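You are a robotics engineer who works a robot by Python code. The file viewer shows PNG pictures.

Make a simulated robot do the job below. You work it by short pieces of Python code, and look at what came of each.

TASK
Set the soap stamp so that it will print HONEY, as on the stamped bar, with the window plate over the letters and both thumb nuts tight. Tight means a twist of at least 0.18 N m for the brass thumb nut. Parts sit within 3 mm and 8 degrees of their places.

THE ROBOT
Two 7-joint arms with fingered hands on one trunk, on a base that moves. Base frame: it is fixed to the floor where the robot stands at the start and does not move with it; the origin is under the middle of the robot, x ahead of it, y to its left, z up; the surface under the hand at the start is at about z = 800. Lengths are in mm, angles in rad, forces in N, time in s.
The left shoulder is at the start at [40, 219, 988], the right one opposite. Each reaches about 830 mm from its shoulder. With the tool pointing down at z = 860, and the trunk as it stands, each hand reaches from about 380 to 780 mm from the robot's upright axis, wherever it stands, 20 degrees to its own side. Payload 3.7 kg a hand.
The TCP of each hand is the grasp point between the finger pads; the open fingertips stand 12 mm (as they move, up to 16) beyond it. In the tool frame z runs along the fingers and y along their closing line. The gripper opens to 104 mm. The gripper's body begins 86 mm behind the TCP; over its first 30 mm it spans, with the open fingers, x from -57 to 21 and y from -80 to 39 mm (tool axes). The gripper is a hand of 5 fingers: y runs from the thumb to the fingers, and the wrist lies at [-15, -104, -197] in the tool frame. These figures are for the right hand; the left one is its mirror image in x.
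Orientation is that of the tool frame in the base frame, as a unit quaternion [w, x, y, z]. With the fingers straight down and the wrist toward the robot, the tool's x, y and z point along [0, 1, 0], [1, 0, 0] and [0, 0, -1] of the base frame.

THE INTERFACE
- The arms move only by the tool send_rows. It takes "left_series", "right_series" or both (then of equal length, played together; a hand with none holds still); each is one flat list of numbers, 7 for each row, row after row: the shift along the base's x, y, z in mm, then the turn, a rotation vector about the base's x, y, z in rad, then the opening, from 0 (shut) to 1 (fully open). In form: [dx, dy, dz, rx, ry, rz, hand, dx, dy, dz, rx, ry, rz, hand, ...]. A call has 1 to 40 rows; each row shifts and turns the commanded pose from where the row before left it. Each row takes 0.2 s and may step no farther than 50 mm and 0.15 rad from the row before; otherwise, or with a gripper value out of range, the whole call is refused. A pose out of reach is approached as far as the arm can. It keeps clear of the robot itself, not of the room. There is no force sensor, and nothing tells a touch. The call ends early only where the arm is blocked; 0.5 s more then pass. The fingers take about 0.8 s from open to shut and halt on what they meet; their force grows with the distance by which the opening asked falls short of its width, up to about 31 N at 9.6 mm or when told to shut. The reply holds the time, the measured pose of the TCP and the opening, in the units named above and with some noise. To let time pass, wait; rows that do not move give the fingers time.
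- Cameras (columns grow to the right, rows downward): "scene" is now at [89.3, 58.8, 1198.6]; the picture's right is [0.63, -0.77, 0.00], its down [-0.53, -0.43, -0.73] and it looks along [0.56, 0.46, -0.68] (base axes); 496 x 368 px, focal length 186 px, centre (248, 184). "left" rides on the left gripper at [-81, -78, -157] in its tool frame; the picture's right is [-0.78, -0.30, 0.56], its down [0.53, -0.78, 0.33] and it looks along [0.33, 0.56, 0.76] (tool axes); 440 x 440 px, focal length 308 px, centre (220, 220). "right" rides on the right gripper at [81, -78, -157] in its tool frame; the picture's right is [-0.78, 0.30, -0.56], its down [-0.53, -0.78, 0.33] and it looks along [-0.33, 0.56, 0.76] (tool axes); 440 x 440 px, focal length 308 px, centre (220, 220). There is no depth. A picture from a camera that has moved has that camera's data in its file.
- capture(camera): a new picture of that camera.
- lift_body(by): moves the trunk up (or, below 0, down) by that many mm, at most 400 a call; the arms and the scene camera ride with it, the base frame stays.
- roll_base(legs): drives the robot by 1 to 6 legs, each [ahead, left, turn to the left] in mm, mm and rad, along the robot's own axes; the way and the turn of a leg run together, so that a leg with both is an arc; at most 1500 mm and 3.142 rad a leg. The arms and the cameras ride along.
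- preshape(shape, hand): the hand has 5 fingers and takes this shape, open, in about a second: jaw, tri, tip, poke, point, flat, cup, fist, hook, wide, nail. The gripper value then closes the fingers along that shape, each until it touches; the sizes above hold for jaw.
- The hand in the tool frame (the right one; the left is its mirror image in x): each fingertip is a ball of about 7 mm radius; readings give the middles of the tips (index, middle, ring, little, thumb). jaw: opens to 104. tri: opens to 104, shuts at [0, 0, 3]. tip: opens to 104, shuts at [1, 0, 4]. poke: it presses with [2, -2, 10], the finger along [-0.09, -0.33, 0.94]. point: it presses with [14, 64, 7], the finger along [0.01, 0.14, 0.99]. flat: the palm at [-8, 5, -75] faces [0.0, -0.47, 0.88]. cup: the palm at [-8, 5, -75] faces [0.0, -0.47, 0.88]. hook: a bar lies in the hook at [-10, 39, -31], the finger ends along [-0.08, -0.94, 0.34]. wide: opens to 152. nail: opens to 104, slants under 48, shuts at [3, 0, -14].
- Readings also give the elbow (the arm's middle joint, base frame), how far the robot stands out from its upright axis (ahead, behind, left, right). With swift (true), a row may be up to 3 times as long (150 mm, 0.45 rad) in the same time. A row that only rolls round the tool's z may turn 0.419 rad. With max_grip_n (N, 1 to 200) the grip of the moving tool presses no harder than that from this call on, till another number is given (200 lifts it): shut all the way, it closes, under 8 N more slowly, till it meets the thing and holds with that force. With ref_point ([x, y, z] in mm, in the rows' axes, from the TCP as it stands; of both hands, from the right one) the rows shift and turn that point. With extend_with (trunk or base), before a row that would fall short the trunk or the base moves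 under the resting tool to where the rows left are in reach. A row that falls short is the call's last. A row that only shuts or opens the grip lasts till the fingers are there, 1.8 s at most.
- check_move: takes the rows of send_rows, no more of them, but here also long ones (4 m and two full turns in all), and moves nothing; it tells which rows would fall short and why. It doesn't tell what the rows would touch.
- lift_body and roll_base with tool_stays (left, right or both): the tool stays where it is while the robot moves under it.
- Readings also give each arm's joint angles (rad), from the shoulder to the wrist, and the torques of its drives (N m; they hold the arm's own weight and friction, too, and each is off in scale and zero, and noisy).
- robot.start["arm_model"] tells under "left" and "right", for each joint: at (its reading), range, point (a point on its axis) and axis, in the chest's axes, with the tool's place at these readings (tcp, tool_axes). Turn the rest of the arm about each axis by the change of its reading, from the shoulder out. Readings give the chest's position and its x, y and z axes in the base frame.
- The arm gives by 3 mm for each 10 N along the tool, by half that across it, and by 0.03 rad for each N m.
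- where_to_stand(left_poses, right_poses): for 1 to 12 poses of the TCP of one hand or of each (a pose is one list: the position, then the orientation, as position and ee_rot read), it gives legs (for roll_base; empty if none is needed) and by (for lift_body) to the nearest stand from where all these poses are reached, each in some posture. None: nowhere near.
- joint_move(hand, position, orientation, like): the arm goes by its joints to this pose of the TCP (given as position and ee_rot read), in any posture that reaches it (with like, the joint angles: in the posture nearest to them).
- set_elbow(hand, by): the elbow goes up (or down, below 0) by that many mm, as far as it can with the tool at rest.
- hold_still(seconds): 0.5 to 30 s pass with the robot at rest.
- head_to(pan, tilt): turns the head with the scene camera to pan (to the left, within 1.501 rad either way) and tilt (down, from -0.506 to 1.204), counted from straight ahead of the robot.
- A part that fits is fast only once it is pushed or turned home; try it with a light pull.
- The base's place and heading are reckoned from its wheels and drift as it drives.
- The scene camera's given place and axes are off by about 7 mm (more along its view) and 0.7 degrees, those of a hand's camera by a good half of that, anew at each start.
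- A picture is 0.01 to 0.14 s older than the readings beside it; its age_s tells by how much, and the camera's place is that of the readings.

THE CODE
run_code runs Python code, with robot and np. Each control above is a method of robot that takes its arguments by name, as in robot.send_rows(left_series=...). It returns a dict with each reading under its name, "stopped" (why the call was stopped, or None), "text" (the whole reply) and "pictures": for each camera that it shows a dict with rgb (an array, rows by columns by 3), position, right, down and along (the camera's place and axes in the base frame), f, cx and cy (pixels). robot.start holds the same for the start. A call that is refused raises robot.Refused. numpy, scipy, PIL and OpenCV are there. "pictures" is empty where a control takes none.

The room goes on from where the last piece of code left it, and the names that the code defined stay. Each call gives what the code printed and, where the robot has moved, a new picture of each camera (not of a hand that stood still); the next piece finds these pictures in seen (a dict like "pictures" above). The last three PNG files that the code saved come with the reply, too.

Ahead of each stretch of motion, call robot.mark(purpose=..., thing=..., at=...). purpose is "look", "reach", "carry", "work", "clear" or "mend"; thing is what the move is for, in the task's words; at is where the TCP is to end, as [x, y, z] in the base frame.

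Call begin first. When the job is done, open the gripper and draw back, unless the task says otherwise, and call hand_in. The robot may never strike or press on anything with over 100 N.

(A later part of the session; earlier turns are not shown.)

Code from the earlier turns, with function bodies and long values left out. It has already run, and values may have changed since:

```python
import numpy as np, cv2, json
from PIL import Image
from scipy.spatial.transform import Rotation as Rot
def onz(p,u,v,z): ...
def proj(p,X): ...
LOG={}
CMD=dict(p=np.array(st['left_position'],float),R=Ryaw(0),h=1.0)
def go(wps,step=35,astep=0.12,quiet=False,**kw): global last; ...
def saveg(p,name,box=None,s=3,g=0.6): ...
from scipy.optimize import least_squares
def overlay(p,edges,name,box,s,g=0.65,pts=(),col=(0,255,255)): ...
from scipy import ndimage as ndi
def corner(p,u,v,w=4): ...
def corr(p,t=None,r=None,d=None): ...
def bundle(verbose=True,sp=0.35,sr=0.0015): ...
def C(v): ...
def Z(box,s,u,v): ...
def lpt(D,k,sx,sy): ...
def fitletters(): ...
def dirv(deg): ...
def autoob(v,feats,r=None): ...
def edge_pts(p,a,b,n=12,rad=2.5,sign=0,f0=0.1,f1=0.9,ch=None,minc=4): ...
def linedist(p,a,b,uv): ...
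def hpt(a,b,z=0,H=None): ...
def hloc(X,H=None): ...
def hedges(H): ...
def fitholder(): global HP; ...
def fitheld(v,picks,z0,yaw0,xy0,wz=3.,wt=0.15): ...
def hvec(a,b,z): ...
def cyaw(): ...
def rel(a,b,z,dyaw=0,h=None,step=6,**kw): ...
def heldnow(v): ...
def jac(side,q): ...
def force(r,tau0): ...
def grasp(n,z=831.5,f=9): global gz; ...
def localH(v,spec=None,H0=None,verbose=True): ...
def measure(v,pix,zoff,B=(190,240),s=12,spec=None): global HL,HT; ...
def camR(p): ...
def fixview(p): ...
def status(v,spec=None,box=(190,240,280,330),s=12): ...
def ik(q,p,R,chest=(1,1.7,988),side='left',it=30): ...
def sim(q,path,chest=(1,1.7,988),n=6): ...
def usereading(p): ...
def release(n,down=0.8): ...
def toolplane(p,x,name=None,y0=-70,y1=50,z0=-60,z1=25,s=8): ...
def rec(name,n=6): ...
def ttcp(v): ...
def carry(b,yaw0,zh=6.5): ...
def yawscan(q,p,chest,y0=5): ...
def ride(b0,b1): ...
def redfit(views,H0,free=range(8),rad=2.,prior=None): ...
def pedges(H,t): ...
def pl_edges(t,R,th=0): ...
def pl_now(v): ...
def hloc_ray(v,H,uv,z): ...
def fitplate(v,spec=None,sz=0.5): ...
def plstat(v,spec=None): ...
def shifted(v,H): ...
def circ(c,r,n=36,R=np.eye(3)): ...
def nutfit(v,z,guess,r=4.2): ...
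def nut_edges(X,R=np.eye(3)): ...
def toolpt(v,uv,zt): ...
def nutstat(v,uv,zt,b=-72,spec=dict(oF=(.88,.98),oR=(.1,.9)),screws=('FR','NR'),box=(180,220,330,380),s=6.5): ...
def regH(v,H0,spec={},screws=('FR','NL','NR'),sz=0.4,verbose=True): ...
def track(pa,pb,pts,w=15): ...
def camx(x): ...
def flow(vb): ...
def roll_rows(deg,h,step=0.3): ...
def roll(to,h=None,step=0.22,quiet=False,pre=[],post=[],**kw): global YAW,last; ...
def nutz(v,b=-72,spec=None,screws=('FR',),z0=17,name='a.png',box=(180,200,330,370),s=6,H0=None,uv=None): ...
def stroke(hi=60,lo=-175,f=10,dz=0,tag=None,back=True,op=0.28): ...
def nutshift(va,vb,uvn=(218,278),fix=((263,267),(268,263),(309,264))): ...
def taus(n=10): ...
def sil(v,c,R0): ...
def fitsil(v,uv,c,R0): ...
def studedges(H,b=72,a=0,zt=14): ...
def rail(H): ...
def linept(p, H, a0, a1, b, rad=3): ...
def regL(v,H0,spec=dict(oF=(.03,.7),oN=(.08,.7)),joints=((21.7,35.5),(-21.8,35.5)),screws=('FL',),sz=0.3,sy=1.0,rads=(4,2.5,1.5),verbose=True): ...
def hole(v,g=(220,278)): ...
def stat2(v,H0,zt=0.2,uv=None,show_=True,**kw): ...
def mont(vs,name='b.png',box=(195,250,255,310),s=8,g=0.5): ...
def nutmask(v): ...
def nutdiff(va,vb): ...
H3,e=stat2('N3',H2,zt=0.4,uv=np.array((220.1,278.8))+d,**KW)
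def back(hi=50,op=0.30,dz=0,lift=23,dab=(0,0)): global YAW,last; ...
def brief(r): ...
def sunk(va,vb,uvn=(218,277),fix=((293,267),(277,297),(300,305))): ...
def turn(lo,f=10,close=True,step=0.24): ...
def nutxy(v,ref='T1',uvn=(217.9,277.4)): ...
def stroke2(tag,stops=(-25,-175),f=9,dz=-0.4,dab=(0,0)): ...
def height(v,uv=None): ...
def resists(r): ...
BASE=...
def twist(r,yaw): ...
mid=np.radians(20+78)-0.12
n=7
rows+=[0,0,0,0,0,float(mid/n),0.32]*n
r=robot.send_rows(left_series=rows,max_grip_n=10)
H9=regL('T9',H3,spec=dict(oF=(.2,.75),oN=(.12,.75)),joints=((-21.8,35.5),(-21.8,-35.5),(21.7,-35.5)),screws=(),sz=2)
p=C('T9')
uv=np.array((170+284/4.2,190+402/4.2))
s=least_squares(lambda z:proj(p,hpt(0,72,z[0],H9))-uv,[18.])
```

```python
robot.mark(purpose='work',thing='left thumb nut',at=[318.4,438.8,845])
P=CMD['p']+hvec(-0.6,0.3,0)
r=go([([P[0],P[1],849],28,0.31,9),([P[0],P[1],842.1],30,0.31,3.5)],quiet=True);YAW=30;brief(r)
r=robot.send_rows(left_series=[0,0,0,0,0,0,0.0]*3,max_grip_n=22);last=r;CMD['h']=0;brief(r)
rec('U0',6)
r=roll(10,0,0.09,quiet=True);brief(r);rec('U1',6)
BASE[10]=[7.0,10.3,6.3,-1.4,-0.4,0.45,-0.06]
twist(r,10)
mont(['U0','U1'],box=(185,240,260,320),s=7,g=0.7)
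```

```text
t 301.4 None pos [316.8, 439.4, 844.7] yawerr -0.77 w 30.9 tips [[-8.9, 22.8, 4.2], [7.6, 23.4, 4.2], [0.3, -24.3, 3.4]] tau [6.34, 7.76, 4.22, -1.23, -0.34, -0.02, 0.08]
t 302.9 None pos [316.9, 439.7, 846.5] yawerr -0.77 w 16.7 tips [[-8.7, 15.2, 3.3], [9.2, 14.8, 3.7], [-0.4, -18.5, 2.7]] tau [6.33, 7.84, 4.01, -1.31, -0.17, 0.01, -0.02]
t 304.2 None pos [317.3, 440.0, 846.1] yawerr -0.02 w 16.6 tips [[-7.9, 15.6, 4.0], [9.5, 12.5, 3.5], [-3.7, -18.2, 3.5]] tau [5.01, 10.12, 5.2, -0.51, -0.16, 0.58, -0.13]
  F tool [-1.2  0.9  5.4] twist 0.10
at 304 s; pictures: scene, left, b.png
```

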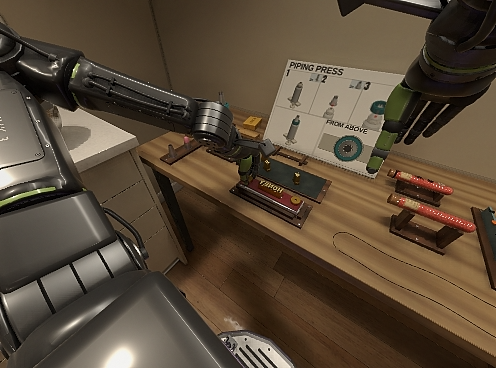

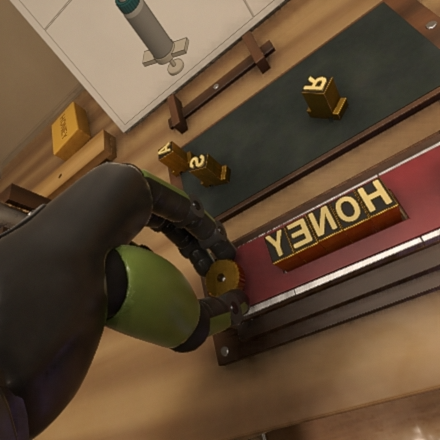

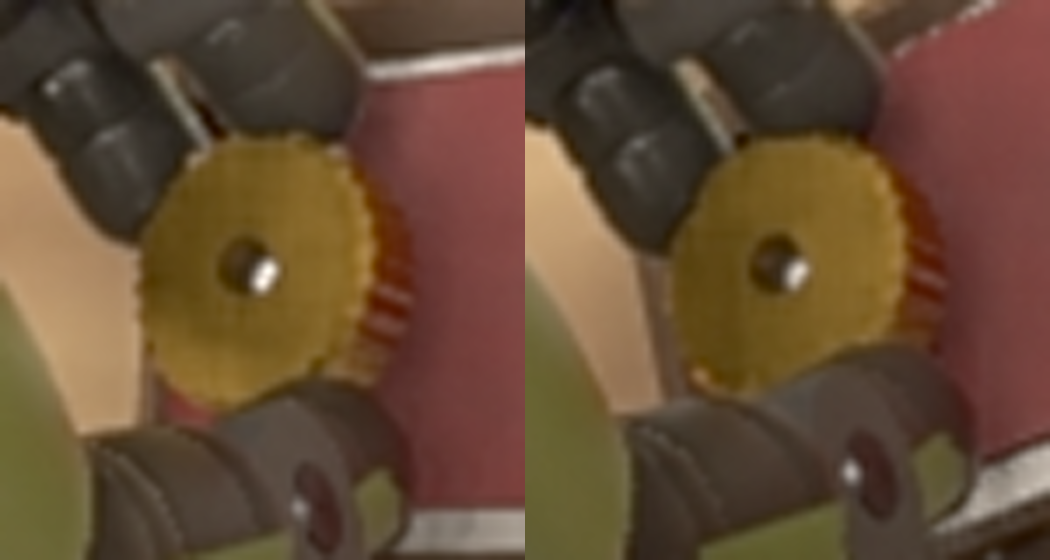

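```python
r=roll(-10,0,0.08,pre=[0,0,1.7,0,0,0,0.0],quiet=True);brief(r);rec('U2',6)
twist(r,-10)
mont(['U0','U1','U2'],box=(185,240,260,320),s=6,g=0.7)
```

```text
t 305.9 None pos [317.2, 439.5, 846.3] yawerr -0.14 w 15.4 tips [[-8.8, 14.6, 3.9], [9.8, 13.4, 2.8], [1.1, -17.6, 2.9]] tau [6.02, 11.89, 7.36, -0.35, -0.09, 1.04, -0.11]
  F tool [-2.2 -0.2  0.4] twist 0.15
at 306 s; pictures: scene, left, b.png
```

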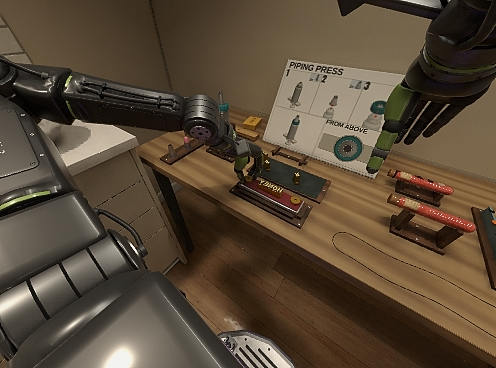

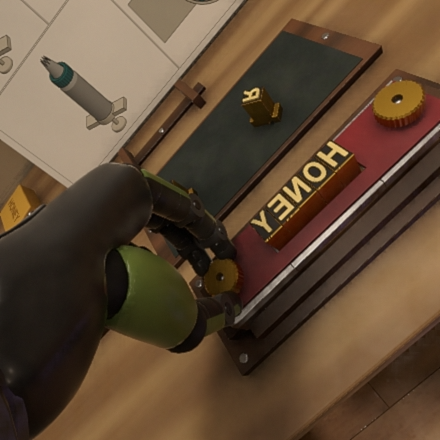

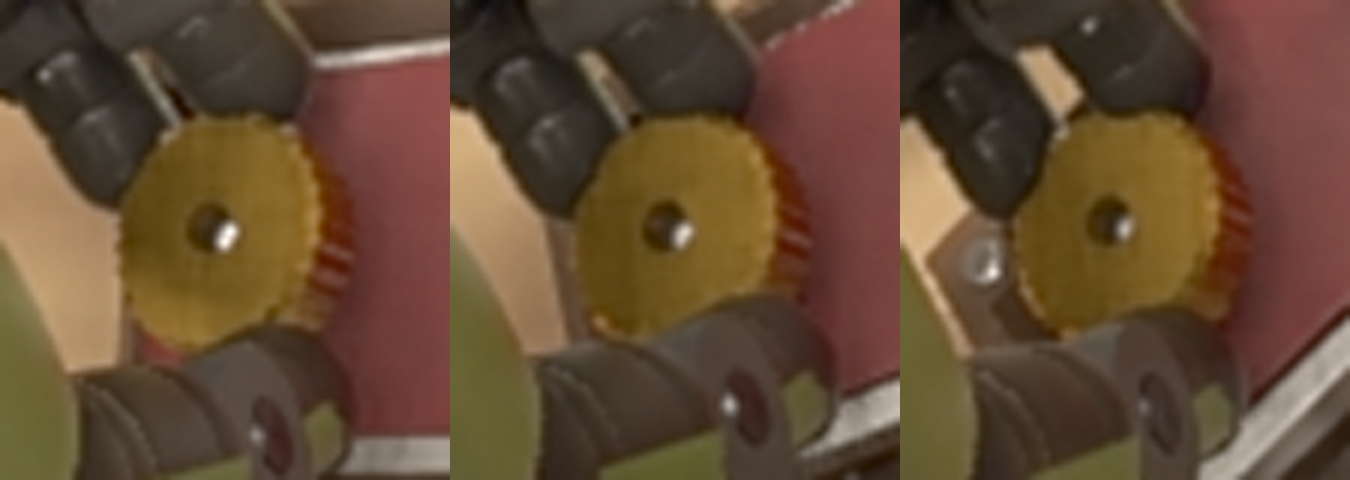

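```python
rec('U2b',30)
def nutcentre(v,g):
    p=C(v);b=g
    return np.array(b)
def topview(v,uv,z=846.2,R_=15,n=300):
    p=C(v);X=onz(p,*uv,z);s=np.linspace(-R_,R_,n);A,B_=np.meshgrid(s,s)
    P=np.stack([X[0]-B_,X[1]-A,np.full_like(A,z)],-1)-p['position']
    u=p['cx']+p['f']*(P@p['right'])/(P@p['along']);w=p['cy']+p['f']*(P@p['down'])/(P@p['along'])
    return np.stack([ndi.map_coordinates(LOG[v]['rgb'][...,c],[w-.5,u-.5],order=3) for c in range(3)],-1)
UV={'T8e':(170+342/7,215+437/7),'T8f':(170+335/7,215+447/7),'T8g':(170+328/7,215+450/7),'T8h':(185+197/5,240+213/5),'T8i':(150+463/6,200+500/6),'T9':(170+284/4.2,190+402/4.2),'U0':(185+213/6,240+230/6),'U1':(185+218/6,240+226/6),'U2b':(185+210/6,240+223/6)}
ims=[]
for v,uv in UV.items():
    a=topview(v,uv)[...,:2].sum(-1);h=a/ndi.gaussian_filter(a,14)-1
    ims.append(np.clip(128+h*1600,0,255).astype(np.uint8))
Image.fromarray(np.vstack([np.hstack(ims[i:i+3]) for i in (0,3,6)])).resize((1200,1200)).save('a.png')
```

```text
at 306 s; pictures: a.png
```

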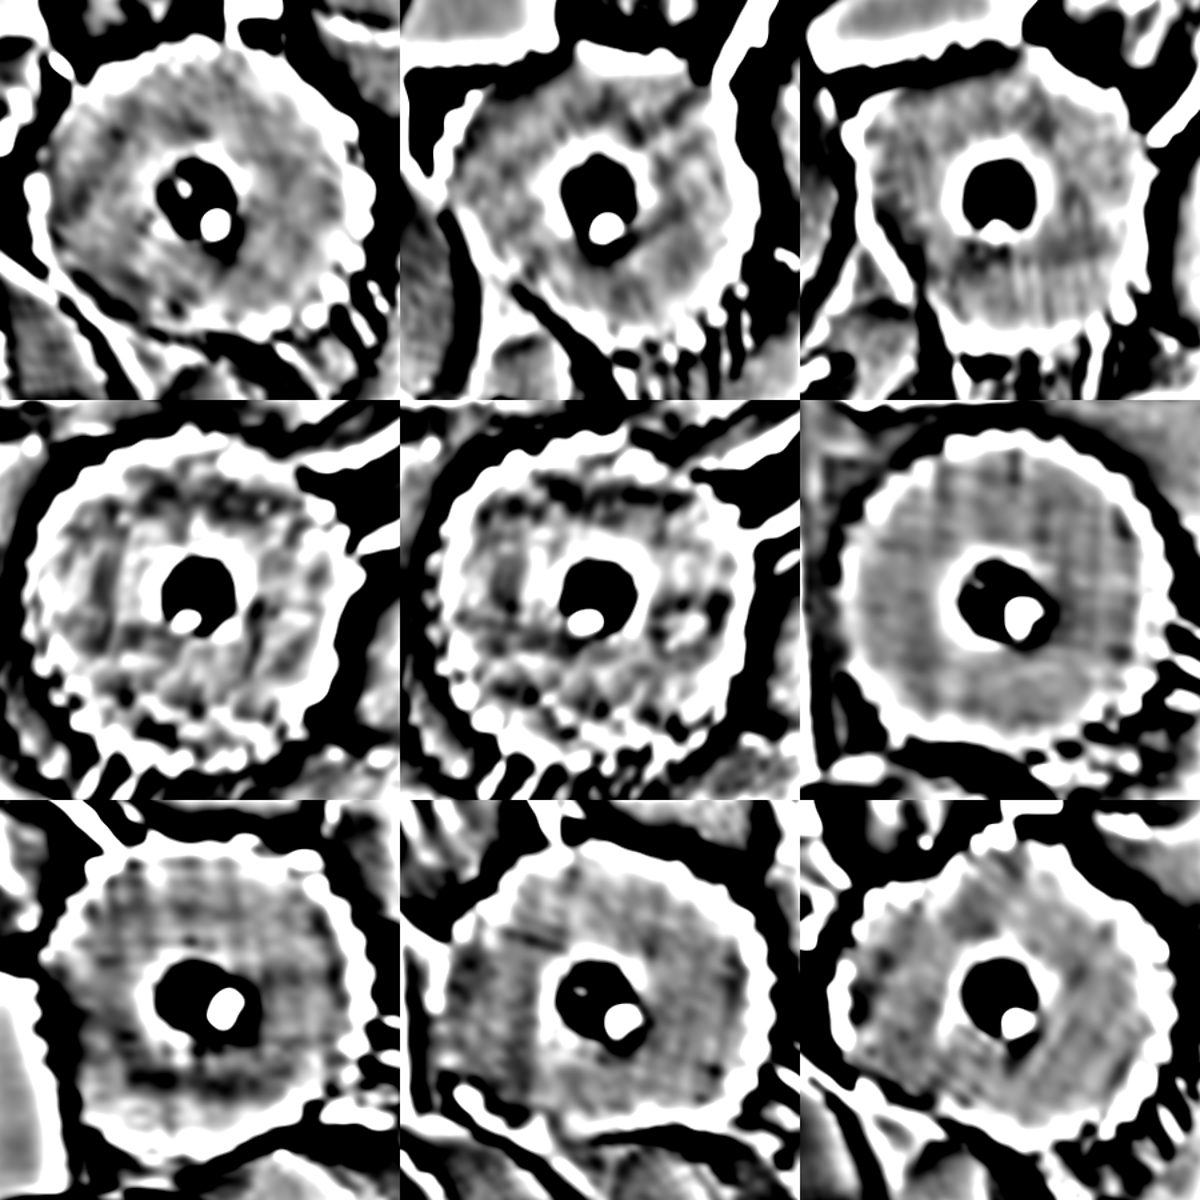

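```python
def grain(v,uv,z=846.2):
    a=topview(v,uv,z)[...,:2].sum(-1);n=a.shape[0];s=np.linspace(-15,15,n);A,B_=np.meshgrid(s,s);rr=np.hypot(A,B_)
    m=((rr>4.2)&(rr<9.8)).astype(float)
    rgb=topview(v,uv,z);m*= ndi.binary_erosion((rgb[...,1]-rgb[...,2])/(rgb[...,0]+1)>0.33,iterations=8)
    w=ndi.gaussian_filter(m,4)*m
    lo=ndi.gaussian_filter(a*m,8)/(ndi.gaussian_filter(m,8)+1e-6);h=np.clip((a/(lo+1e-6)-1),-.05,.05)*w
    ang=np.arange(0,180,1.);E=[]
    for t in np.radians(ang):
        c=(A*np.cos(t)+B_*np.sin(t))[m>0];i=((c+15)/0.2).astype(int)
        sm=np.bincount(i,h[m>0],150);ct=np.bincount(i,w[m>0],150);E.append((sm**2/(ct+20)).sum())
    E=np.array(E);F=E[:90]+E[90:];j=F.argmax()
    return float(ang[j]),round(float(F.max()/np.median(F)),1)
for v,uv in UV.items():
    y=np.degrees(np.arctan2(LOG[v]['R'][1,1],LOG[v]['R'][0,1]));print(v,'hand yaw %.0f'%y,grain(v,uv))
for v in ['T1','T2','T3','T4','T5','T6','T7']: print(v,grain(v,nutxy(v),848))
UV1={'R5':(218,278),'R6':(218,278),'R7e':(130+393/4.5,190+400/4.5),'R7':(218.4,278.4),'R8e':(130+444/4.5,190+358/4.5),'M0':(211.3,288.6),'M1':(233.75,282.2),'M2':(170+400/8,225+452/8),'M3':(170+410/8,225+447/8),'M4':(170+392/8,225+452/8),'M5':(60+685/3.5,200+320/3.5)}
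for v,uv in UV1.items():
    y=np.degrees(np.arctan2(LOG[v]['R'][1,1],LOG[v]['R'][0,1]));print(v,'hand yaw %.0f'%y,grain(v,uv))
for v,uv in [('T8e',(340+548/10,60+392/10)),('U2b',(397.5,99))]: print('nut1 in',v,grain(v,uv))
```

```text
T8e hand yaw -11 (33.0, 2.2)
T8f hand yaw -36 (53.0, 2.9)
T8g hand yaw -54 (78.0, 2.0)
T8h hand yaw -79 (8.0, 2.0)
T8i hand yaw -79 (3.0, 2.3)
T9 hand yaw 19 (5.0, 2.4)
U0 hand yaw 29 (6.0, 1.6)
U1 hand yaw 10 (2.0, 2.2)
U2b hand yaw -10 (32.0, 2.4)
T1 (63.0, 2.6)
T2 (65.0, 2.1)
T3 (64.0, 1.8)
T4 (63.0, 2.0)
T5 (63.0, 2.1)
T6 (63.0, 2.3)
T7 (62.0, 2.2)
R5 hand yaw 60 (57.0, 3.4)
R6 hand yaw 60 (56.0, 2.2)
R7e hand yaw -175 (14.0, 1.3)
R7 hand yaw 60 (55.0, 2.2)
R8e hand yaw -175 (24.0, 1.9)
M0 hand yaw 59 (58.0, 2.7)
M1 hand yaw 35 (82.0, 1.8)
M2 hand yaw 30 (87.0, 2.0)
M3 hand yaw 10 (15.0, 2.1)
M4 hand yaw -8 (29.0, 1.3)
M5 hand yaw -8 (30.0, 2.4)
nut1 in T8e (43.0, 1.9)
nut1 in U2b (42.0, 1.9)
at 306 s; pictures: none, as the robot has not moved
```

```python
def unwrap(v,uv,z=846.2):
    p=C(v);X=onz(p,*uv,z);t=np.radians(np.arange(0,360,0.5))
    prof=[(r_,0) for r_ in np.arange(9.5,12.5,0.15)]+[(12.5,-h) for h in np.arange(0,7.5,0.25)]
    P=np.array([[X+[r_*np.cos(a),r_*np.sin(a),h] for a in t] for r_,h in prof])-p['position']
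    u=p['cx']+p['f']*(P@p['right'])/(P@p['along']);w=p['cy']+p['f']*(P@p['down'])/(P@p['along'])
    cam=np.degrees(np.arctan2(*(p['position']-X)[[1,0]]))%360
    return np.stack([ndi.map_coordinates(LOG[v]['rgb'][...,c],[w-.5,u-.5],order=3) for c in range(3)],-1),cam
ims=[]
for v,uv in UV.items():
    a,cam=unwrap(v,uv);g=a[...,:2].sum(-1)+5
    h=g/ndi.gaussian_filter1d(g,10,axis=1,mode='wrap')-1
    th=np.arange(0,360,0.5);win=np.clip(1-(np.abs((th-cam+180)%360-180)/65)**2,0,None)
    Ns=np.arange(20,70);S=[(np.abs((np.clip(h[12:44],-.15,.15)*win*np.exp(1j*N*np.radians(th))).sum(1))**2).sum() for N in Ns]
    print(v,round(cam),Ns[np.argsort(S)[::-1][:4]])
    ims.append(np.clip(128+h*600,0,255).astype(np.uint8)[:,320:720]);ims.append(np.full((2,400),255,np.uint8))
im=np.vstack(ims);Image.fromarray(im).resize((1400,int(im.shape[0]*2.4)),Image.BICUBIC).save('a.png')
```

```text
T8e 215 [27 28 26 29]
T8f 190 [29 28 36 37]
T8g 173 [21 20 22 23]
T8h 148 [29 28 30 27]
T8i 148 [29 28 30 27]
T9 246 [27 26 28 29]
U0 255 [28 29 27 30]
U1 235 [27 28 26 29]
U2b 215 [24 23 25 30]
at 306 s; pictures: a.png
```

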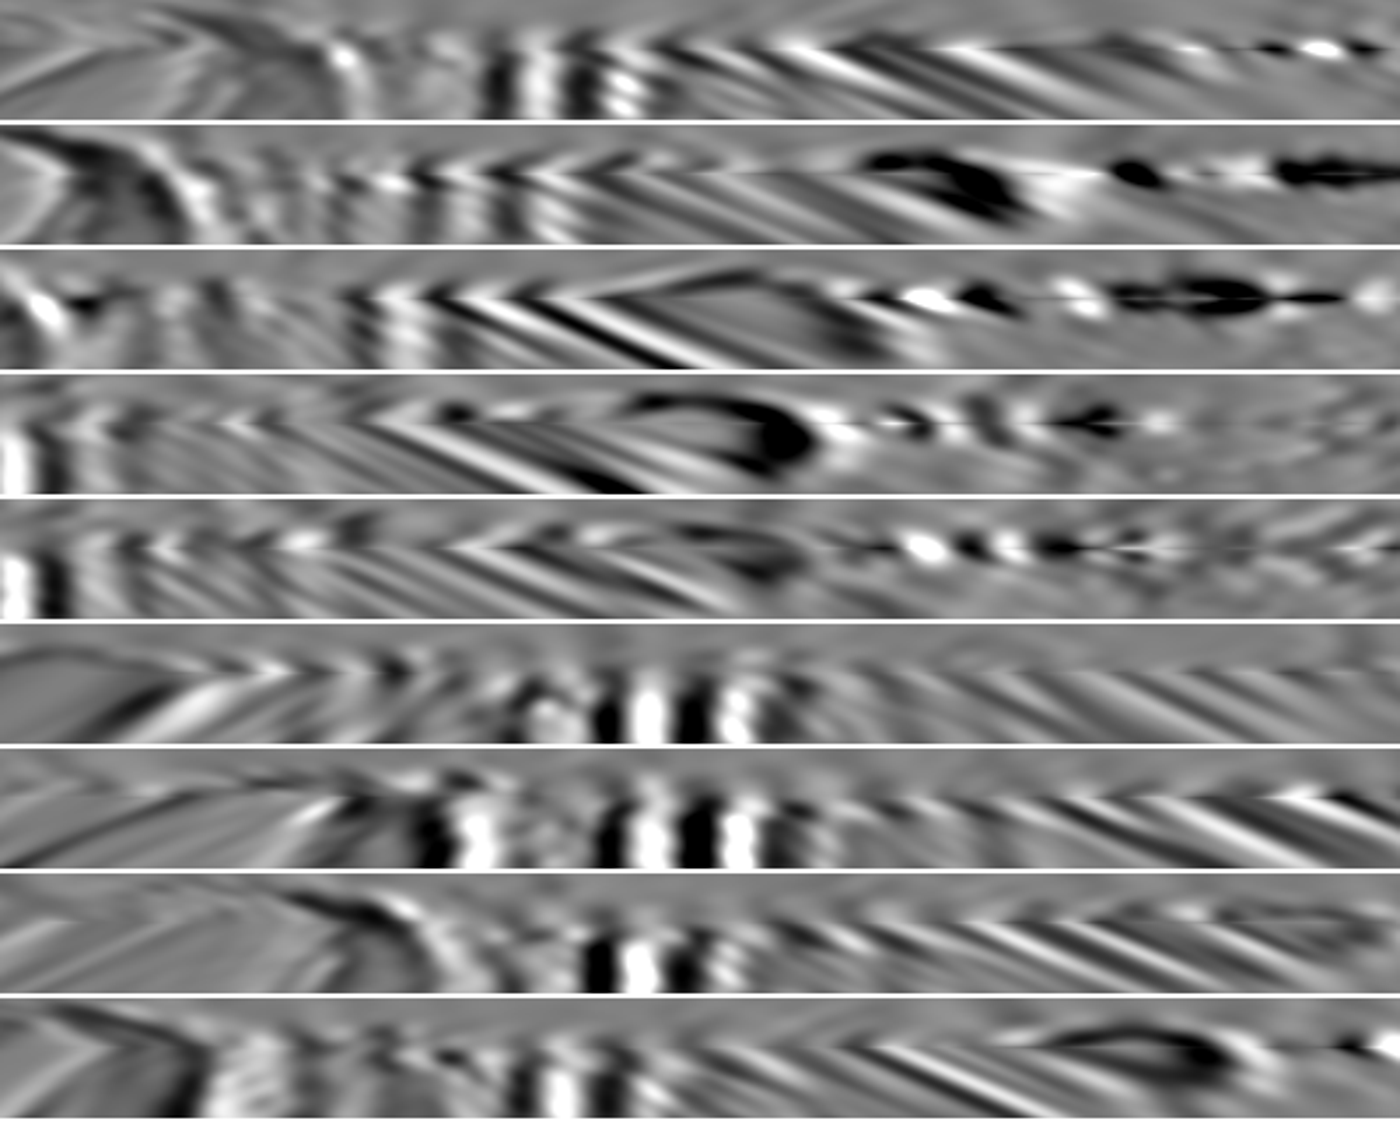

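```python
def strips(UVs,name='a.png',lo=160,hi=330):
    ims=[]
    for v,uv in UVs.items():
        a,cam=unwrap(v,uv);g=a[...,2]*2+a[...,1]+10
        h=g/ndi.gaussian_filter1d(g,12,axis=1,mode='wrap')-1
        pr=ndi.gaussian_filter1d(h[26:44].mean(0),1.5);th=np.arange(0,360,0.5)
        pk=[(float(th[i]),round(float(pr[i]),2)) for i in range(1,719) if pr[i]>pr[i-1] and pr[i]>=pr[i+1] and pr[i]>0.05 and abs((th[i]-cam+180)%360-180)<55]
        print(v,'cam %.0f'%cam,pk)
        im=np.clip(128+h*400,0,255).astype(np.uint8)[:,lo*2:hi*2];im[:4,::20]=0;ims.append(im);ims.append(np.full((2,im.shape[1]),255,np.uint8))
    im=np.vstack(ims);Image.fromarray(im).resize((im.shape[1]*4,int(im.shape[0]*2.4)),Image.BICUBIC).save(name)
strips({k:UV1[k] for k in ['R7','M0','M1','M2','M3','M4','M5']})
strips({k:UV[k] for k in ['T8e','T8f','T8g','T9','U0','U1','U2b']},'b.png')
strips({k:nutxy(k) for k in ['T1','T2','T3','T4','T5','T6','T7']},'c.png')
```

```text
R7 cam 286 [(244.5, 0.12), (258.0, 0.16), (270.0, 0.09), (282.0, 0.42), (295.0, 0.13), (311.0, 0.06), (336.5, 0.09)]
M0 cam 288 [(243.0, 0.1), (257.5, 0.07), (272.5, 0.23), (285.5, 0.24), (299.0, 0.07), (341.0, 0.06)]
M1 cam 261 [(245.5, 0.09), (259.5, 0.46), (272.0, 0.41), (284.5, 0.1)]
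M2 cam 257 [(219.5, 0.16), (235.0, 0.07), (260.5, 0.51), (273.5, 0.36), (286.5, 0.06), (302.5, 0.07)]
M3 cam 237 [(203.0, 0.1), (233.0, 0.22), (247.5, 0.21), (259.5, 0.31)]
M4 cam 219 [(166.5, 0.09), (196.0, 0.07), (218.0, 0.07), (232.5, 0.09), (244.0, 0.42), (257.5, 0.12), (273.0, 0.12)]
M5 cam 219 [(188.0, 0.1), (202.0, 0.2), (212.5, 0.07), (233.5, 0.18), (245.5, 0.32), (259.5, 0.08)]
T8e cam 215 [(184.5, 0.08), (210.5, 0.13), (223.0, 0.11), (225.0, 0.11), (237.0, 0.47), (249.0, 0.43), (266.5, 0.07)]
T8f cam 190 [(164.5, 0.1), (188.5, 0.25), (197.5, 0.12), (215.0, 0.15), (226.5, 0.33), (238.5, 0.29)]
T8g cam 173 [(145.0, 0.08), (167.5, 0.21), (185.0, 0.1), (202.0, 0.09), (218.0, 0.36)]
T9 cam 246 [(210.0, 0.11), (238.5, 0.13), (242.0, 0.14), (252.5, 0.62), (265.0, 0.55), (281.5, 0.12)]
U0 cam 255 [(201.5, 0.11), (228.0, 0.36), (238.0, 0.06), (253.0, 0.51), (265.5, 0.73), (278.0, 0.13), (295.0, 0.11), (308.0, 0.14)]
U1 cam 235 [(199.0, 0.06), (224.0, 0.16), (239.5, 0.15), (251.5, 0.69), (264.0, 0.32), (281.5, 0.16)]
U2b cam 215 [(164.0, 0.07), (192.5, 0.18), (198.0, 0.15), (225.5, 0.1), (229.5, 0.13), (240.0, 0.52), (253.5, 0.32)]
T1 cam 275 [(220.5, 0.05), (234.0, 0.14), (247.0, 0.06), (259.5, 0.13), (272.5, 0.42), (285.0, 0.35), (301.5, 0.09), (314.5, 0.09), (328.0, 0.08)]
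T2 cam 277 [(230.5, 0.12), (242.5, 0.14), (254.5, 0.1), (284.5, 0.11), (296.5, 0.17), (310.5, 0.09), (323.5, 0.13)]
T3 cam 276 [(232.5, 0.12), (245.5, 0.13), (258.5, 0.14), (270.0, 0.33), (283.0, 0.3), (297.0, 0.16), (312.0, 0.1), (325.5, 0.06)]
T4 cam 276 [(230.0, 0.12), (242.0, 0.09), (267.0, 0.32), (279.5, 0.5), (293.5, 0.13), (306.5, 0.09), (321.5, 0.11)]
T5 cam 275 [(226.5, 0.08), (239.0, 0.08), (280.0, 0.07), (293.5, 0.09), (306.5, 0.07), (318.5, 0.1)]
T6 cam 276 [(229.0, 0.13), (241.5, 0.11), (253.0, 0.09), (282.0, 0.12), (294.0, 0.15), (307.0, 0.08), (320.0, 0.09)]
T7 cam 275 [(229.5, 0.12), (241.5, 0.11), (254.0, 0.09), (267.0, 0.33), (279.0, 0.5), (292.0, 0.19), (307.5, 0.15), (321.0, 0.1)]
at 306 s; pictures: a.png, b.png, c.png
```

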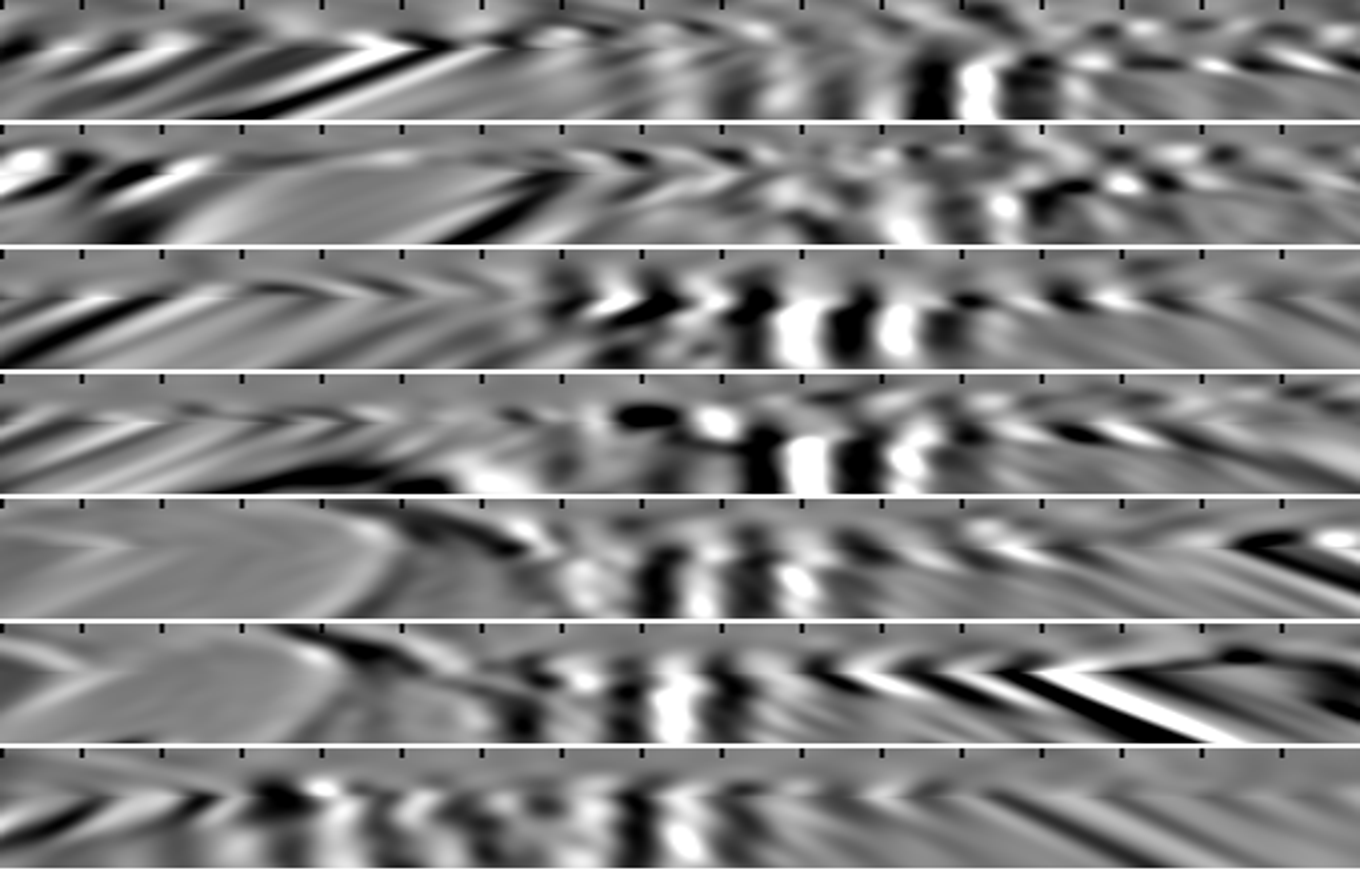

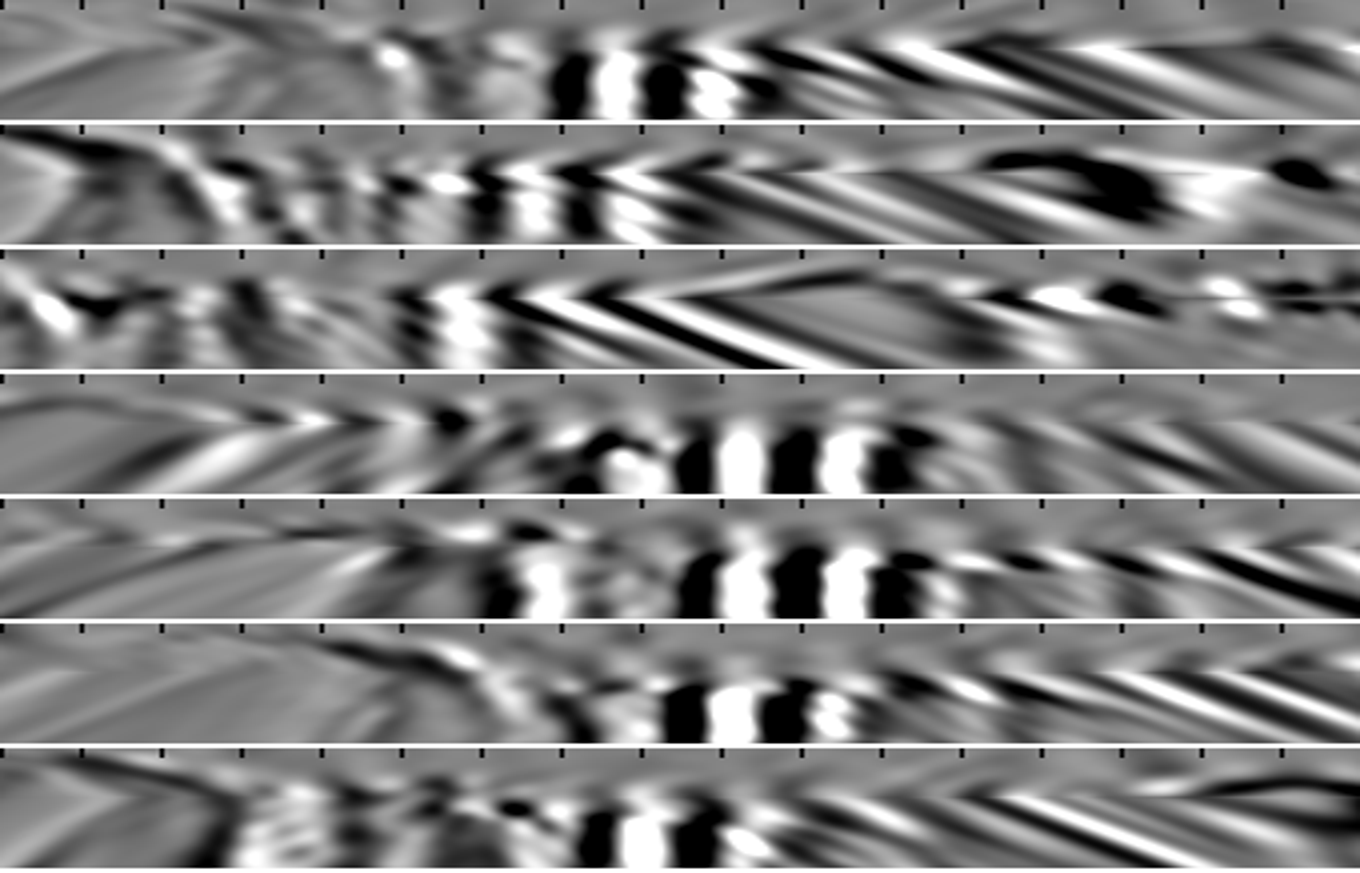

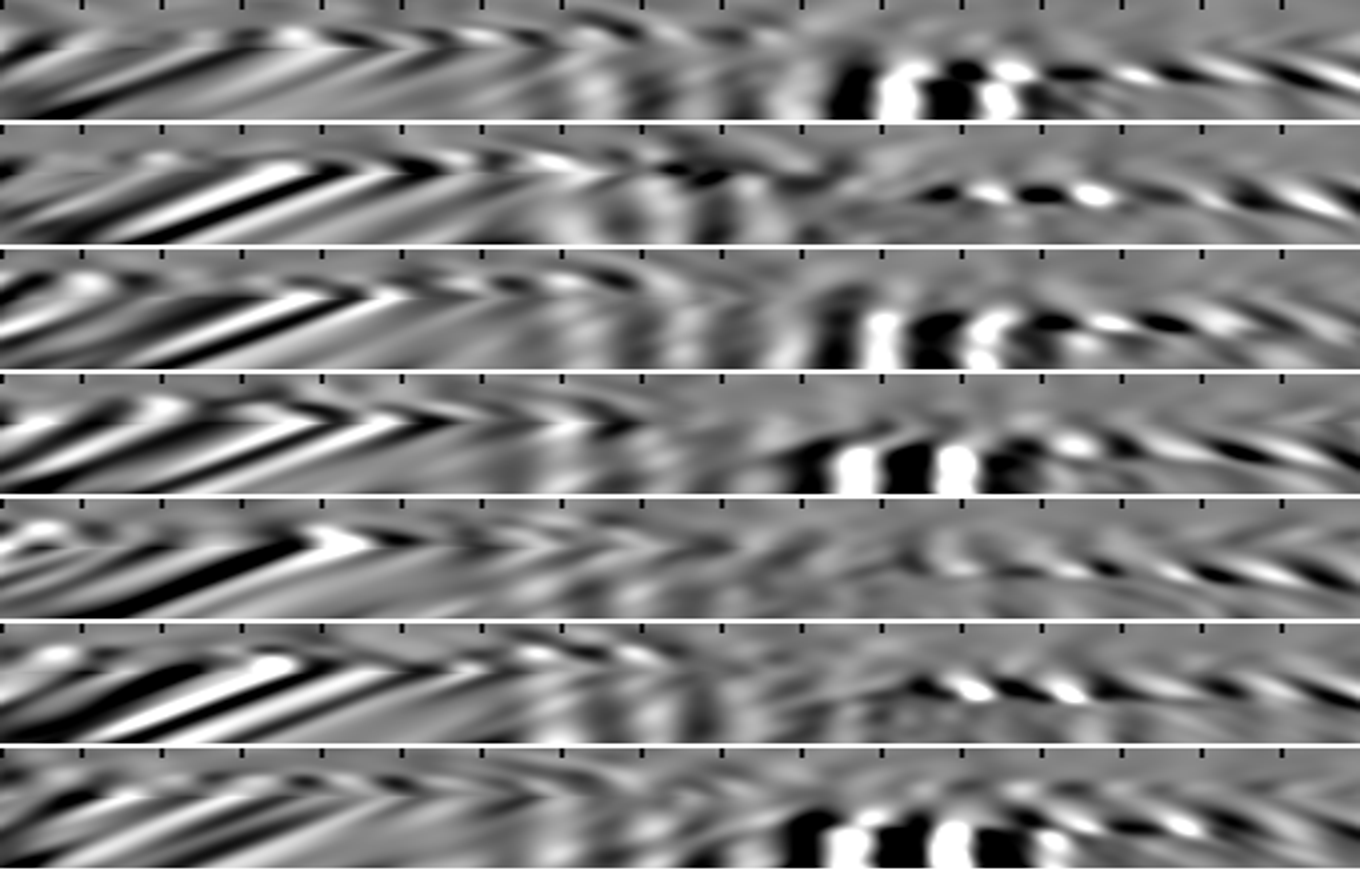

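```python
def holec(v,g=(220,277.5)):
    # centre of the hole (non-brass region) on the nut's top
    a=LOG[v]['rgb'];yy,xx=np.mgrid[0:440,0:440];u,w=g
    for it in range(4):
        rr=np.hypot(xx+.5-u,yy+.5-w);ring=(rr>6)&(rr<8.5);ref=np.median((a[...,1]-a[...,2])[ring])
        m=np.clip(1-(a[...,1]-a[...,2])/ref,0,0.5)*(rr<6);m=np.clip(m-0.15,0,None)
        u=((xx+.5)*m).sum()/m.sum();w=((yy+.5)*m).sum()/m.sum()
    return u,w
def phase(v,g=(220,277.5)):
    uv=holec(v,g);a,cam=unwrap(v,uv);gq=a[...,2]*2+a[...,1]+10
    h=gq/ndi.gaussian_filter1d(gq,12,axis=1,mode='wrap')-1;th=np.arange(0,360,0.5)
    win=np.clip(1-(np.abs((th-cam-15+180)%360-180)/32)**2,0,None)
    c=(h[26:44].mean(0)*win*np.exp(28j*np.radians(th))).sum()
    return round(float(np.degrees(np.angle(c))/28%(360/28)),1),round(float(abs(c)/win.sum()),2)
for v in ['T8e','T8f','T8g','U0','U1','U2','U2b']: print(v,np.round(holec(v),1),phase(v))
for k in range(1,5):
    r=roll(-10-6*k,0,0.06,quiet=True);brief(r);x=twist(r,YAW);rec('V%d'%k,8);print('   phase',phase('V%d'%k))
    if r['left_fingertips'][4][1]>-15 or x[3]>0.4: break
mont([k for k in ['V1','V2','V3','V4'] if k in LOG],box=(185,240,260,320),s=5,g=0.7)
```

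```text
T8e [218.6 277.9] (6.9, 0.14)
T8f [217.9 278.9] (8.1, 0.07)
T8g [216.9 279.5] (4.5, 0.01)
U0 [220.5 278.3] (8.6, 0.18)
U1 [220.9 278.1] (8.9, 0.15)
U2 [219.9 277.2] (9.3, 0.1)
U2b [219.9 277.2] (9.2, 0.1)
t 306.8 None pos [318.6, 440.6, 846.4] yawerr -0.10 w 15.4 tips [[-8.8, 14.6, 3.9], [8.9, 12.9, 2.2], [-0.2, -16.7, 3.3]] tau [6.85, 11.7, 7.3, 0.24, 0.36, 1.22, -0.11]
  F tool [-3.5 -0.1  0.2] twist 0.22
   phase (10.2, 0.08)
t 307.7 None pos [322.1, 439.5, 848.7] yawerr -0.43 w 11.7 tips [[-9.3, 11.8, 2.6], [8.8, 8.8, 1.8], [12.5, -1.0, -3.9]] tau [5.94, 11.11, 5.87, 1.44, 1.33, 0.06, 0.13]
  F tool [-5.2 -4.8  1.8] twist -0.10
   phase (0.8, 0.07)
at 308 s; pictures: scene, left, b.png
```

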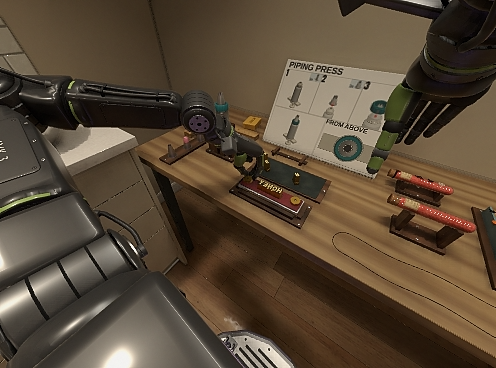

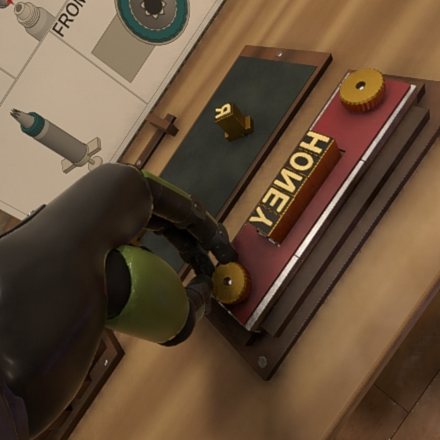

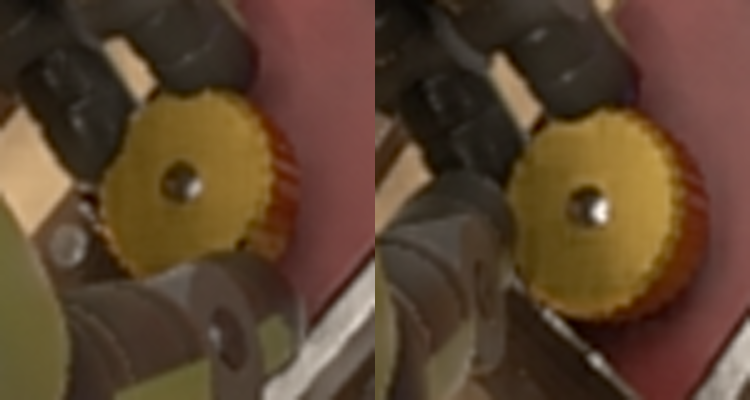

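```python
robot.mark(purpose='mend',thing='left thumb nut',at=[318.8,437.6,846.5])
print(CMD['p'],YAW)
P=CMD['p'].copy();T=np.array([317.7,437.0])
r=go([([P[0],P[1],P[2]+3],-22,0.22,3),([P[0],P[1],P[2]+12],-18,0.28,9),([T[0],T[1],P[2]+14],10,0.32,9),([T[0],T[1],848],28,0.32,5),([T[0],T[1],843.6],32,0.31,2.5)],astep=0.14,quiet=True,max_grip_n=10);YAW=32;brief(r)
rec('W0',10)
uv=holec('W0');print(uv,phase('W0'),'nut in tool',toolpt('W0',uv,0.3).round(2))
for v,g in [('M2',(220,281.5)),('M3',(221,281)),('M4',(219,281.5)),('U0',(220,278)),('U1',(220,278)),('U2',(220,278)),('V1',(220,278)),('T8e',(219,278)),('T8f',(218,279)),('T8g',(217,279))]:
    uv=holec(v,g);print(v,np.round(uv,1),toolpt(v,uv,0.3).round(2),phase(v,g))
print(phase('V2',(228,281.5)),phase('T9',(237.6,285.7)),phase('M1',(233.7,282.2)),phase('M5',(255.7,291.4)))
```

```text
[316.5030116  438.14795385 843.8       ] -22
t 310.4 None pos [318.9, 437.5, 848.0] yawerr -0.67 w 32.5 tips [[-7.6, 24.1, 3.6], [8.6, 23.0, 4.7], [0.0, -25.0, 3.0]] tau [8.97, 8.18, 5.25, -1.99, -0.72, -0.23, 0.01]
(np.float64(218.94257354997046), np.float64(280.3037062350492)) (7.5, 0.14) nut in tool [ 1.45 -0.97  0.3 ]
M2 [220.4 281. ] [ 0.65 -1.88  0.3 ] (2.0, 0.12)
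M3 [221.3 280.9] [-0.02 -2.16  0.3 ] (3.0, 0.1)
M4 [219.  281.7] [ 1.7  -1.84  0.3 ] (0.5, 0.09)
U0 [220.5 278.3] [-0.02 -0.3   0.3 ] (8.6, 0.18)
U1 [220.9 278.1] [-0.38 -0.34  0.3 ] (8.9, 0.15)
U2 [219.9 277.2] [0.13 0.53 0.3 ] (9.3, 0.1)
V1 [221. 277.] [-0.69  0.28  0.3 ] (10.2, 0.08)
T8e [218.6 277.9] [1.14 0.6  0.3 ] (6.9, 0.14)
T8f [217.9 278.9] [1.84 0.24 0.3 ] (8.1, 0.07)
T8g [216.9 279.5] [2.65 0.26 0.3 ] (4.5, 0.01)
(0.9, 0.07) (8.5, 0.19) (3.0, 0.12) (1.8, 0.05)
at 310 s; pictures: scene, left
```

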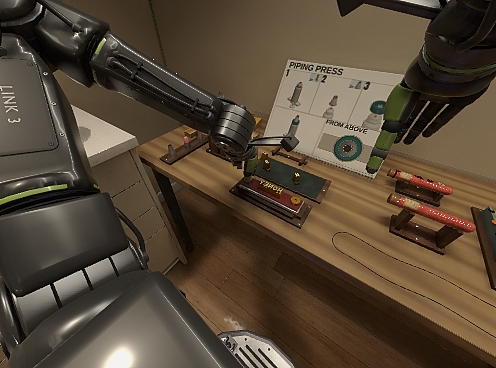

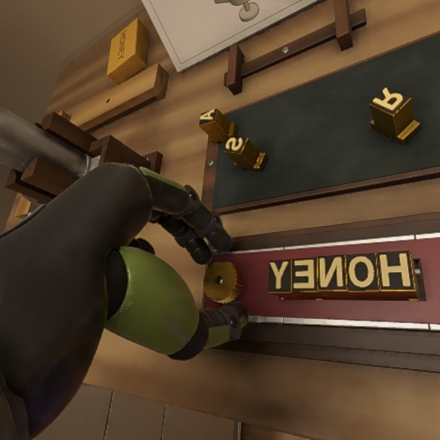

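```python
def tcph(v):
    H=regL(v,H9,spec=dict(oF=(.15,.7),oN=(.15,.7)),joints=((-21.8,35.5),(-21.8,-35.5),(21.7,35.5),(21.7,-35.5)),screws=(),sz=3,verbose=True)
    print(v,'tcp vs stud',(hloc(LOG[v]['tcp'],H)-[0,72,0]).round(2))
for v in ['U0','U1','W0']: tcph(v)
```

```text
U0 holder [323.58 367.94 829.71   5.47] edges [-0.4 -0.4 -0.4 -0.2 -0.1 -0.1 -0.1 -0.2 -0.2 -0.1 -0.2 -0.1  0.5  0.3
  0.1 -0.  -0.   0.1  0.1  0.3  0.3  0.3 -0.2  0.6] joints [ 0.14 -0.02  0.16 -0.19] screws []
U0 tcp vs stud [ 0.19  0.06 16.79]
U1 holder [323.62 367.37 829.73   5.24] edges [-0.4 -0.6 -0.8 -0.4 -0.5 -0.4 -0.4 -0.2 -0.2 -0.2 -0.2 -0.1  0.4  0.4
  0.4  0.2  0.5  0.4  0.4  0.3  0.3  0.1 -0.1  0.3] joints [ 0.1  -0.08  0.39 -0.25] screws []
U1 tcp vs stud [ 0.34  0.9  16.37]
W0 holder [324.16 366.68 831.2    5.39] edges [-0.4 -0.3 -0.4 -0.3 -0.3 -0.  -0.4 -0.1 -0.3 -0.1 -0.1  0.   0.6 -0.
  0.1  0.3  0.1  0.3  0.2 -0.   0.1 -0.   0.5] joints [ 0.3  -0.09 -0.01 -0.07] screws []
W0 tcp vs stud [ 1.42 -1.   16.8 ]
at 310 s; pictures: none, as the robot has not moved
```

```python
robot.mark(purpose='work',thing='left thumb nut',at=[318.8,437.6,846.5])
BASE[20]=[7.5,9.3,5.9,-1.5,-0.45,0.25,-0.06]
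r=roll(10,0,0.1,pre=[0,0,0,0,0,0,0.0],max_grip_n=20,quiet=True);brief(r);x=twist(r,YAW);rec('W1',6);print('   phase',phase('W1'),toolpt('W1',holec('W1'),0.3).round(2))
for k in (2,3,4):
    r=roll(YAW-7,0,0.07,quiet=True);brief(r);x=twist(r,YAW);v='W%d'%k;rec(v,6);print('   phase',phase(v),toolpt(v,holec(v),0.3).round(2))
    if r['left_fingertips'][4][1]>-15 or r['left_fingertips'][4][0]>-1.5 or x[3]>0.3: break
mont([k for k in ['W1','W2','W3','W4'] if k in LOG],box=(185,240,260,320),s=5,g=0.7)
```

```text
t 312.7 None pos [319.2, 436.8, 847.0] yawerr -0.75 w 16.7 tips [[-8.3, 13.1, 3.9], [10.0, 13.9, 2.9], [-3.8, -16.9, 2.6]] tau [8.01, 9.7, 5.35, -2.27, -0.87, -0.11, -0.09]
  F tool [ 3.   0.8 -0.5] twist -0.07
   phase (9.1, 0.1) [ 1.68 -0.4   0.3 ]
t 313.5 None pos [319.2, 436.8, 847.2] yawerr -0.41 w 17.0 tips [[-8.3, 13.1, 3.9], [10.0, 13.9, 2.9], [-4.0, -16.5, 1.6]] tau [8.3, 10.66, 6.45, -2.79, -0.87, 0.11, -0.22]
  F tool [ 3.5  0.6 -2.4] twist 0.08
   phase (8.8, 0.15) [ 2.46 -0.02  0.3 ]
t 314.4 None pos [319.4, 436.6, 847.0] yawerr -0.29 w 16.0 tips [[-9.4, 12.4, 4.0], [8.9, 15.3, 3.7], [-5.0, -16.3, 2.6]] tau [7.66, 11.78, 6.11, -2.84, -0.99, -0.02, -0.34]
  F tool [ 4.9 -0.2 -1.3] twist 0.15
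   phase (9.0, 0.13) [ 2.77 -0.24  0.3 ]
t 315.3 None pos [317.8, 433.5, 846.5] yawerr -0.60 w 16.8 tips [[-7.4, 10.4, 3.1], [8.7, 15.5, 4.1], [-3.6, -15.6, 1.8]] tau [7.36, 13.14, 5.59, -5.23, -2.09, -1.24, -0.55]
  F tool [12.3 -1.6 -1.4] twist 0.07
   phase (8.1, 0.11) [ 6.08 -0.11  0.3 ]
at 315 s; pictures: scene, left, b.png
```

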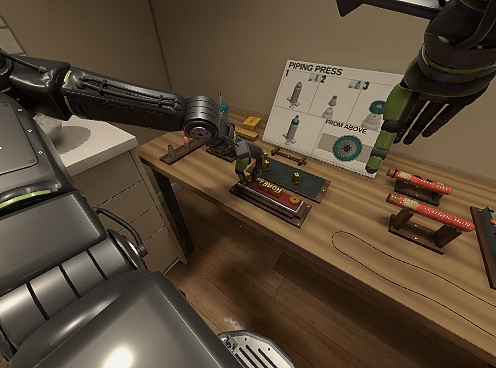

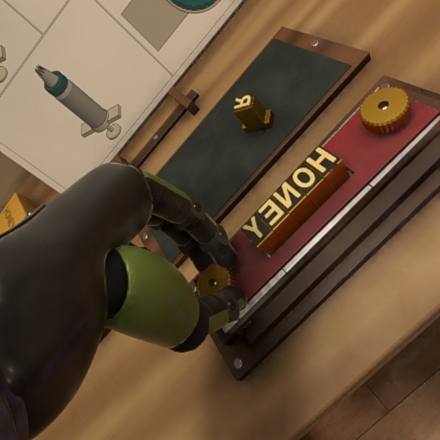

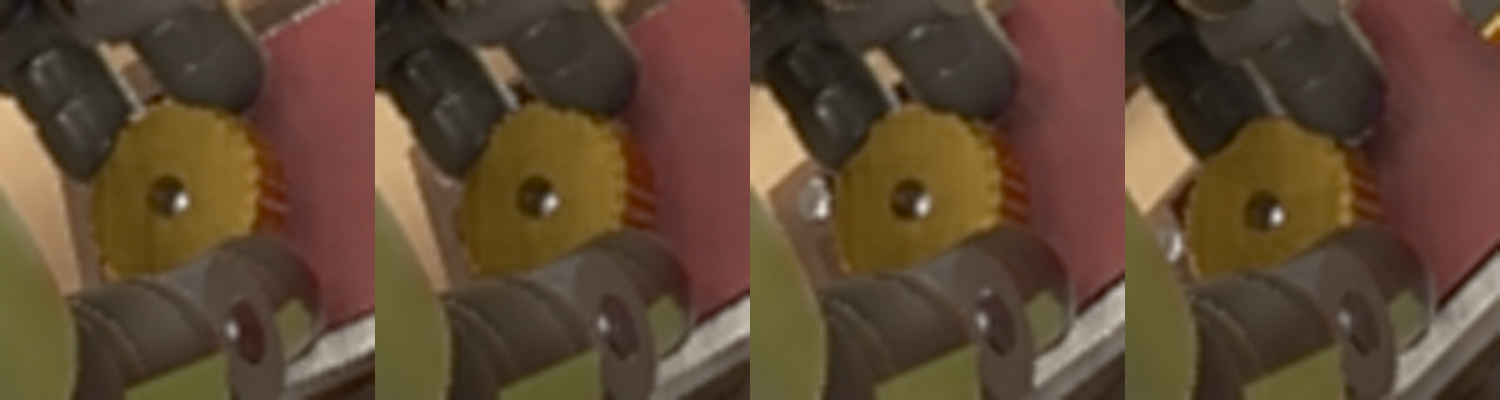

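```python
robot.mark(purpose='work',thing='left thumb nut',at=[318,438.8,846.5])
r=go([(None,None,0.33),([316.8,438.0,843.2],18,0.32,3)],astep=0.14,quiet=True);YAW=18;brief(r)
rec('X0',6);print('   phase',phase('X0'),toolpt('X0',holec('X0'),0.3).round(2))
r=robot.send_rows(left_series=[0,0,0,0,0,0,0.0]*2,max_grip_n=200);last=r;CMD['h']=0;brief(r)
rec('X1',6);print('   phase',phase('X1'),toolpt('X1',holec('X1'),0.3).round(2))
r=roll(-10,0,0.17,quiet=True);brief(r);x=twist(r,YAW);rec('X2',6);print('   phase',phase('X2'),toolpt('X2',holec('X2'),0.3).round(2))
mont(['X0','X1','X2'],box=(185,240,260,320),s=6,g=0.7)
```

```text
t 317.3 None pos [318.6, 437.5, 845.8] yawerr -0.50 w 34.8 tips [[-7.1, 23.7, 3.9], [9.0, 24.1, 3.9], [-0.1, -24.1, 2.6]] tau [6.8, 9.65, 5.58, -2.0, -0.59, -0.1, 0.05]
   phase (8.7, 0.09) [1.76 0.45 0.3 ]
t 318.6 None pos [318.8, 437.8, 846.0] yawerr -0.75 w 19.1 tips [[-7.9, 15.0, 4.4], [8.8, 16.1, 4.4], [0.4, -17.8, 2.7]] tau [6.96, 9.72, 5.36, -1.77, -0.18, -0.03, -0.06]
   phase (8.0, 0.15) [1.5  0.28 0.3 ]
t 319.7 None pos [318.8, 438.4, 846.0] yawerr -0.55 w 18.6 tips [[-8.7, 15.4, 4.3], [9.7, 13.1, 3.0], [-3.7, -17.2, 2.2]] tau [6.09, 11.1, 6.74, -0.54, 0.1, 0.95, -0.05]
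  F tool [-1.9  0.2  1.6] twist 0.05
   phase (10.5, 0.09) [0.05 0.58 0.3 ]
at 320 s; pictures: scene, left, b.png
```

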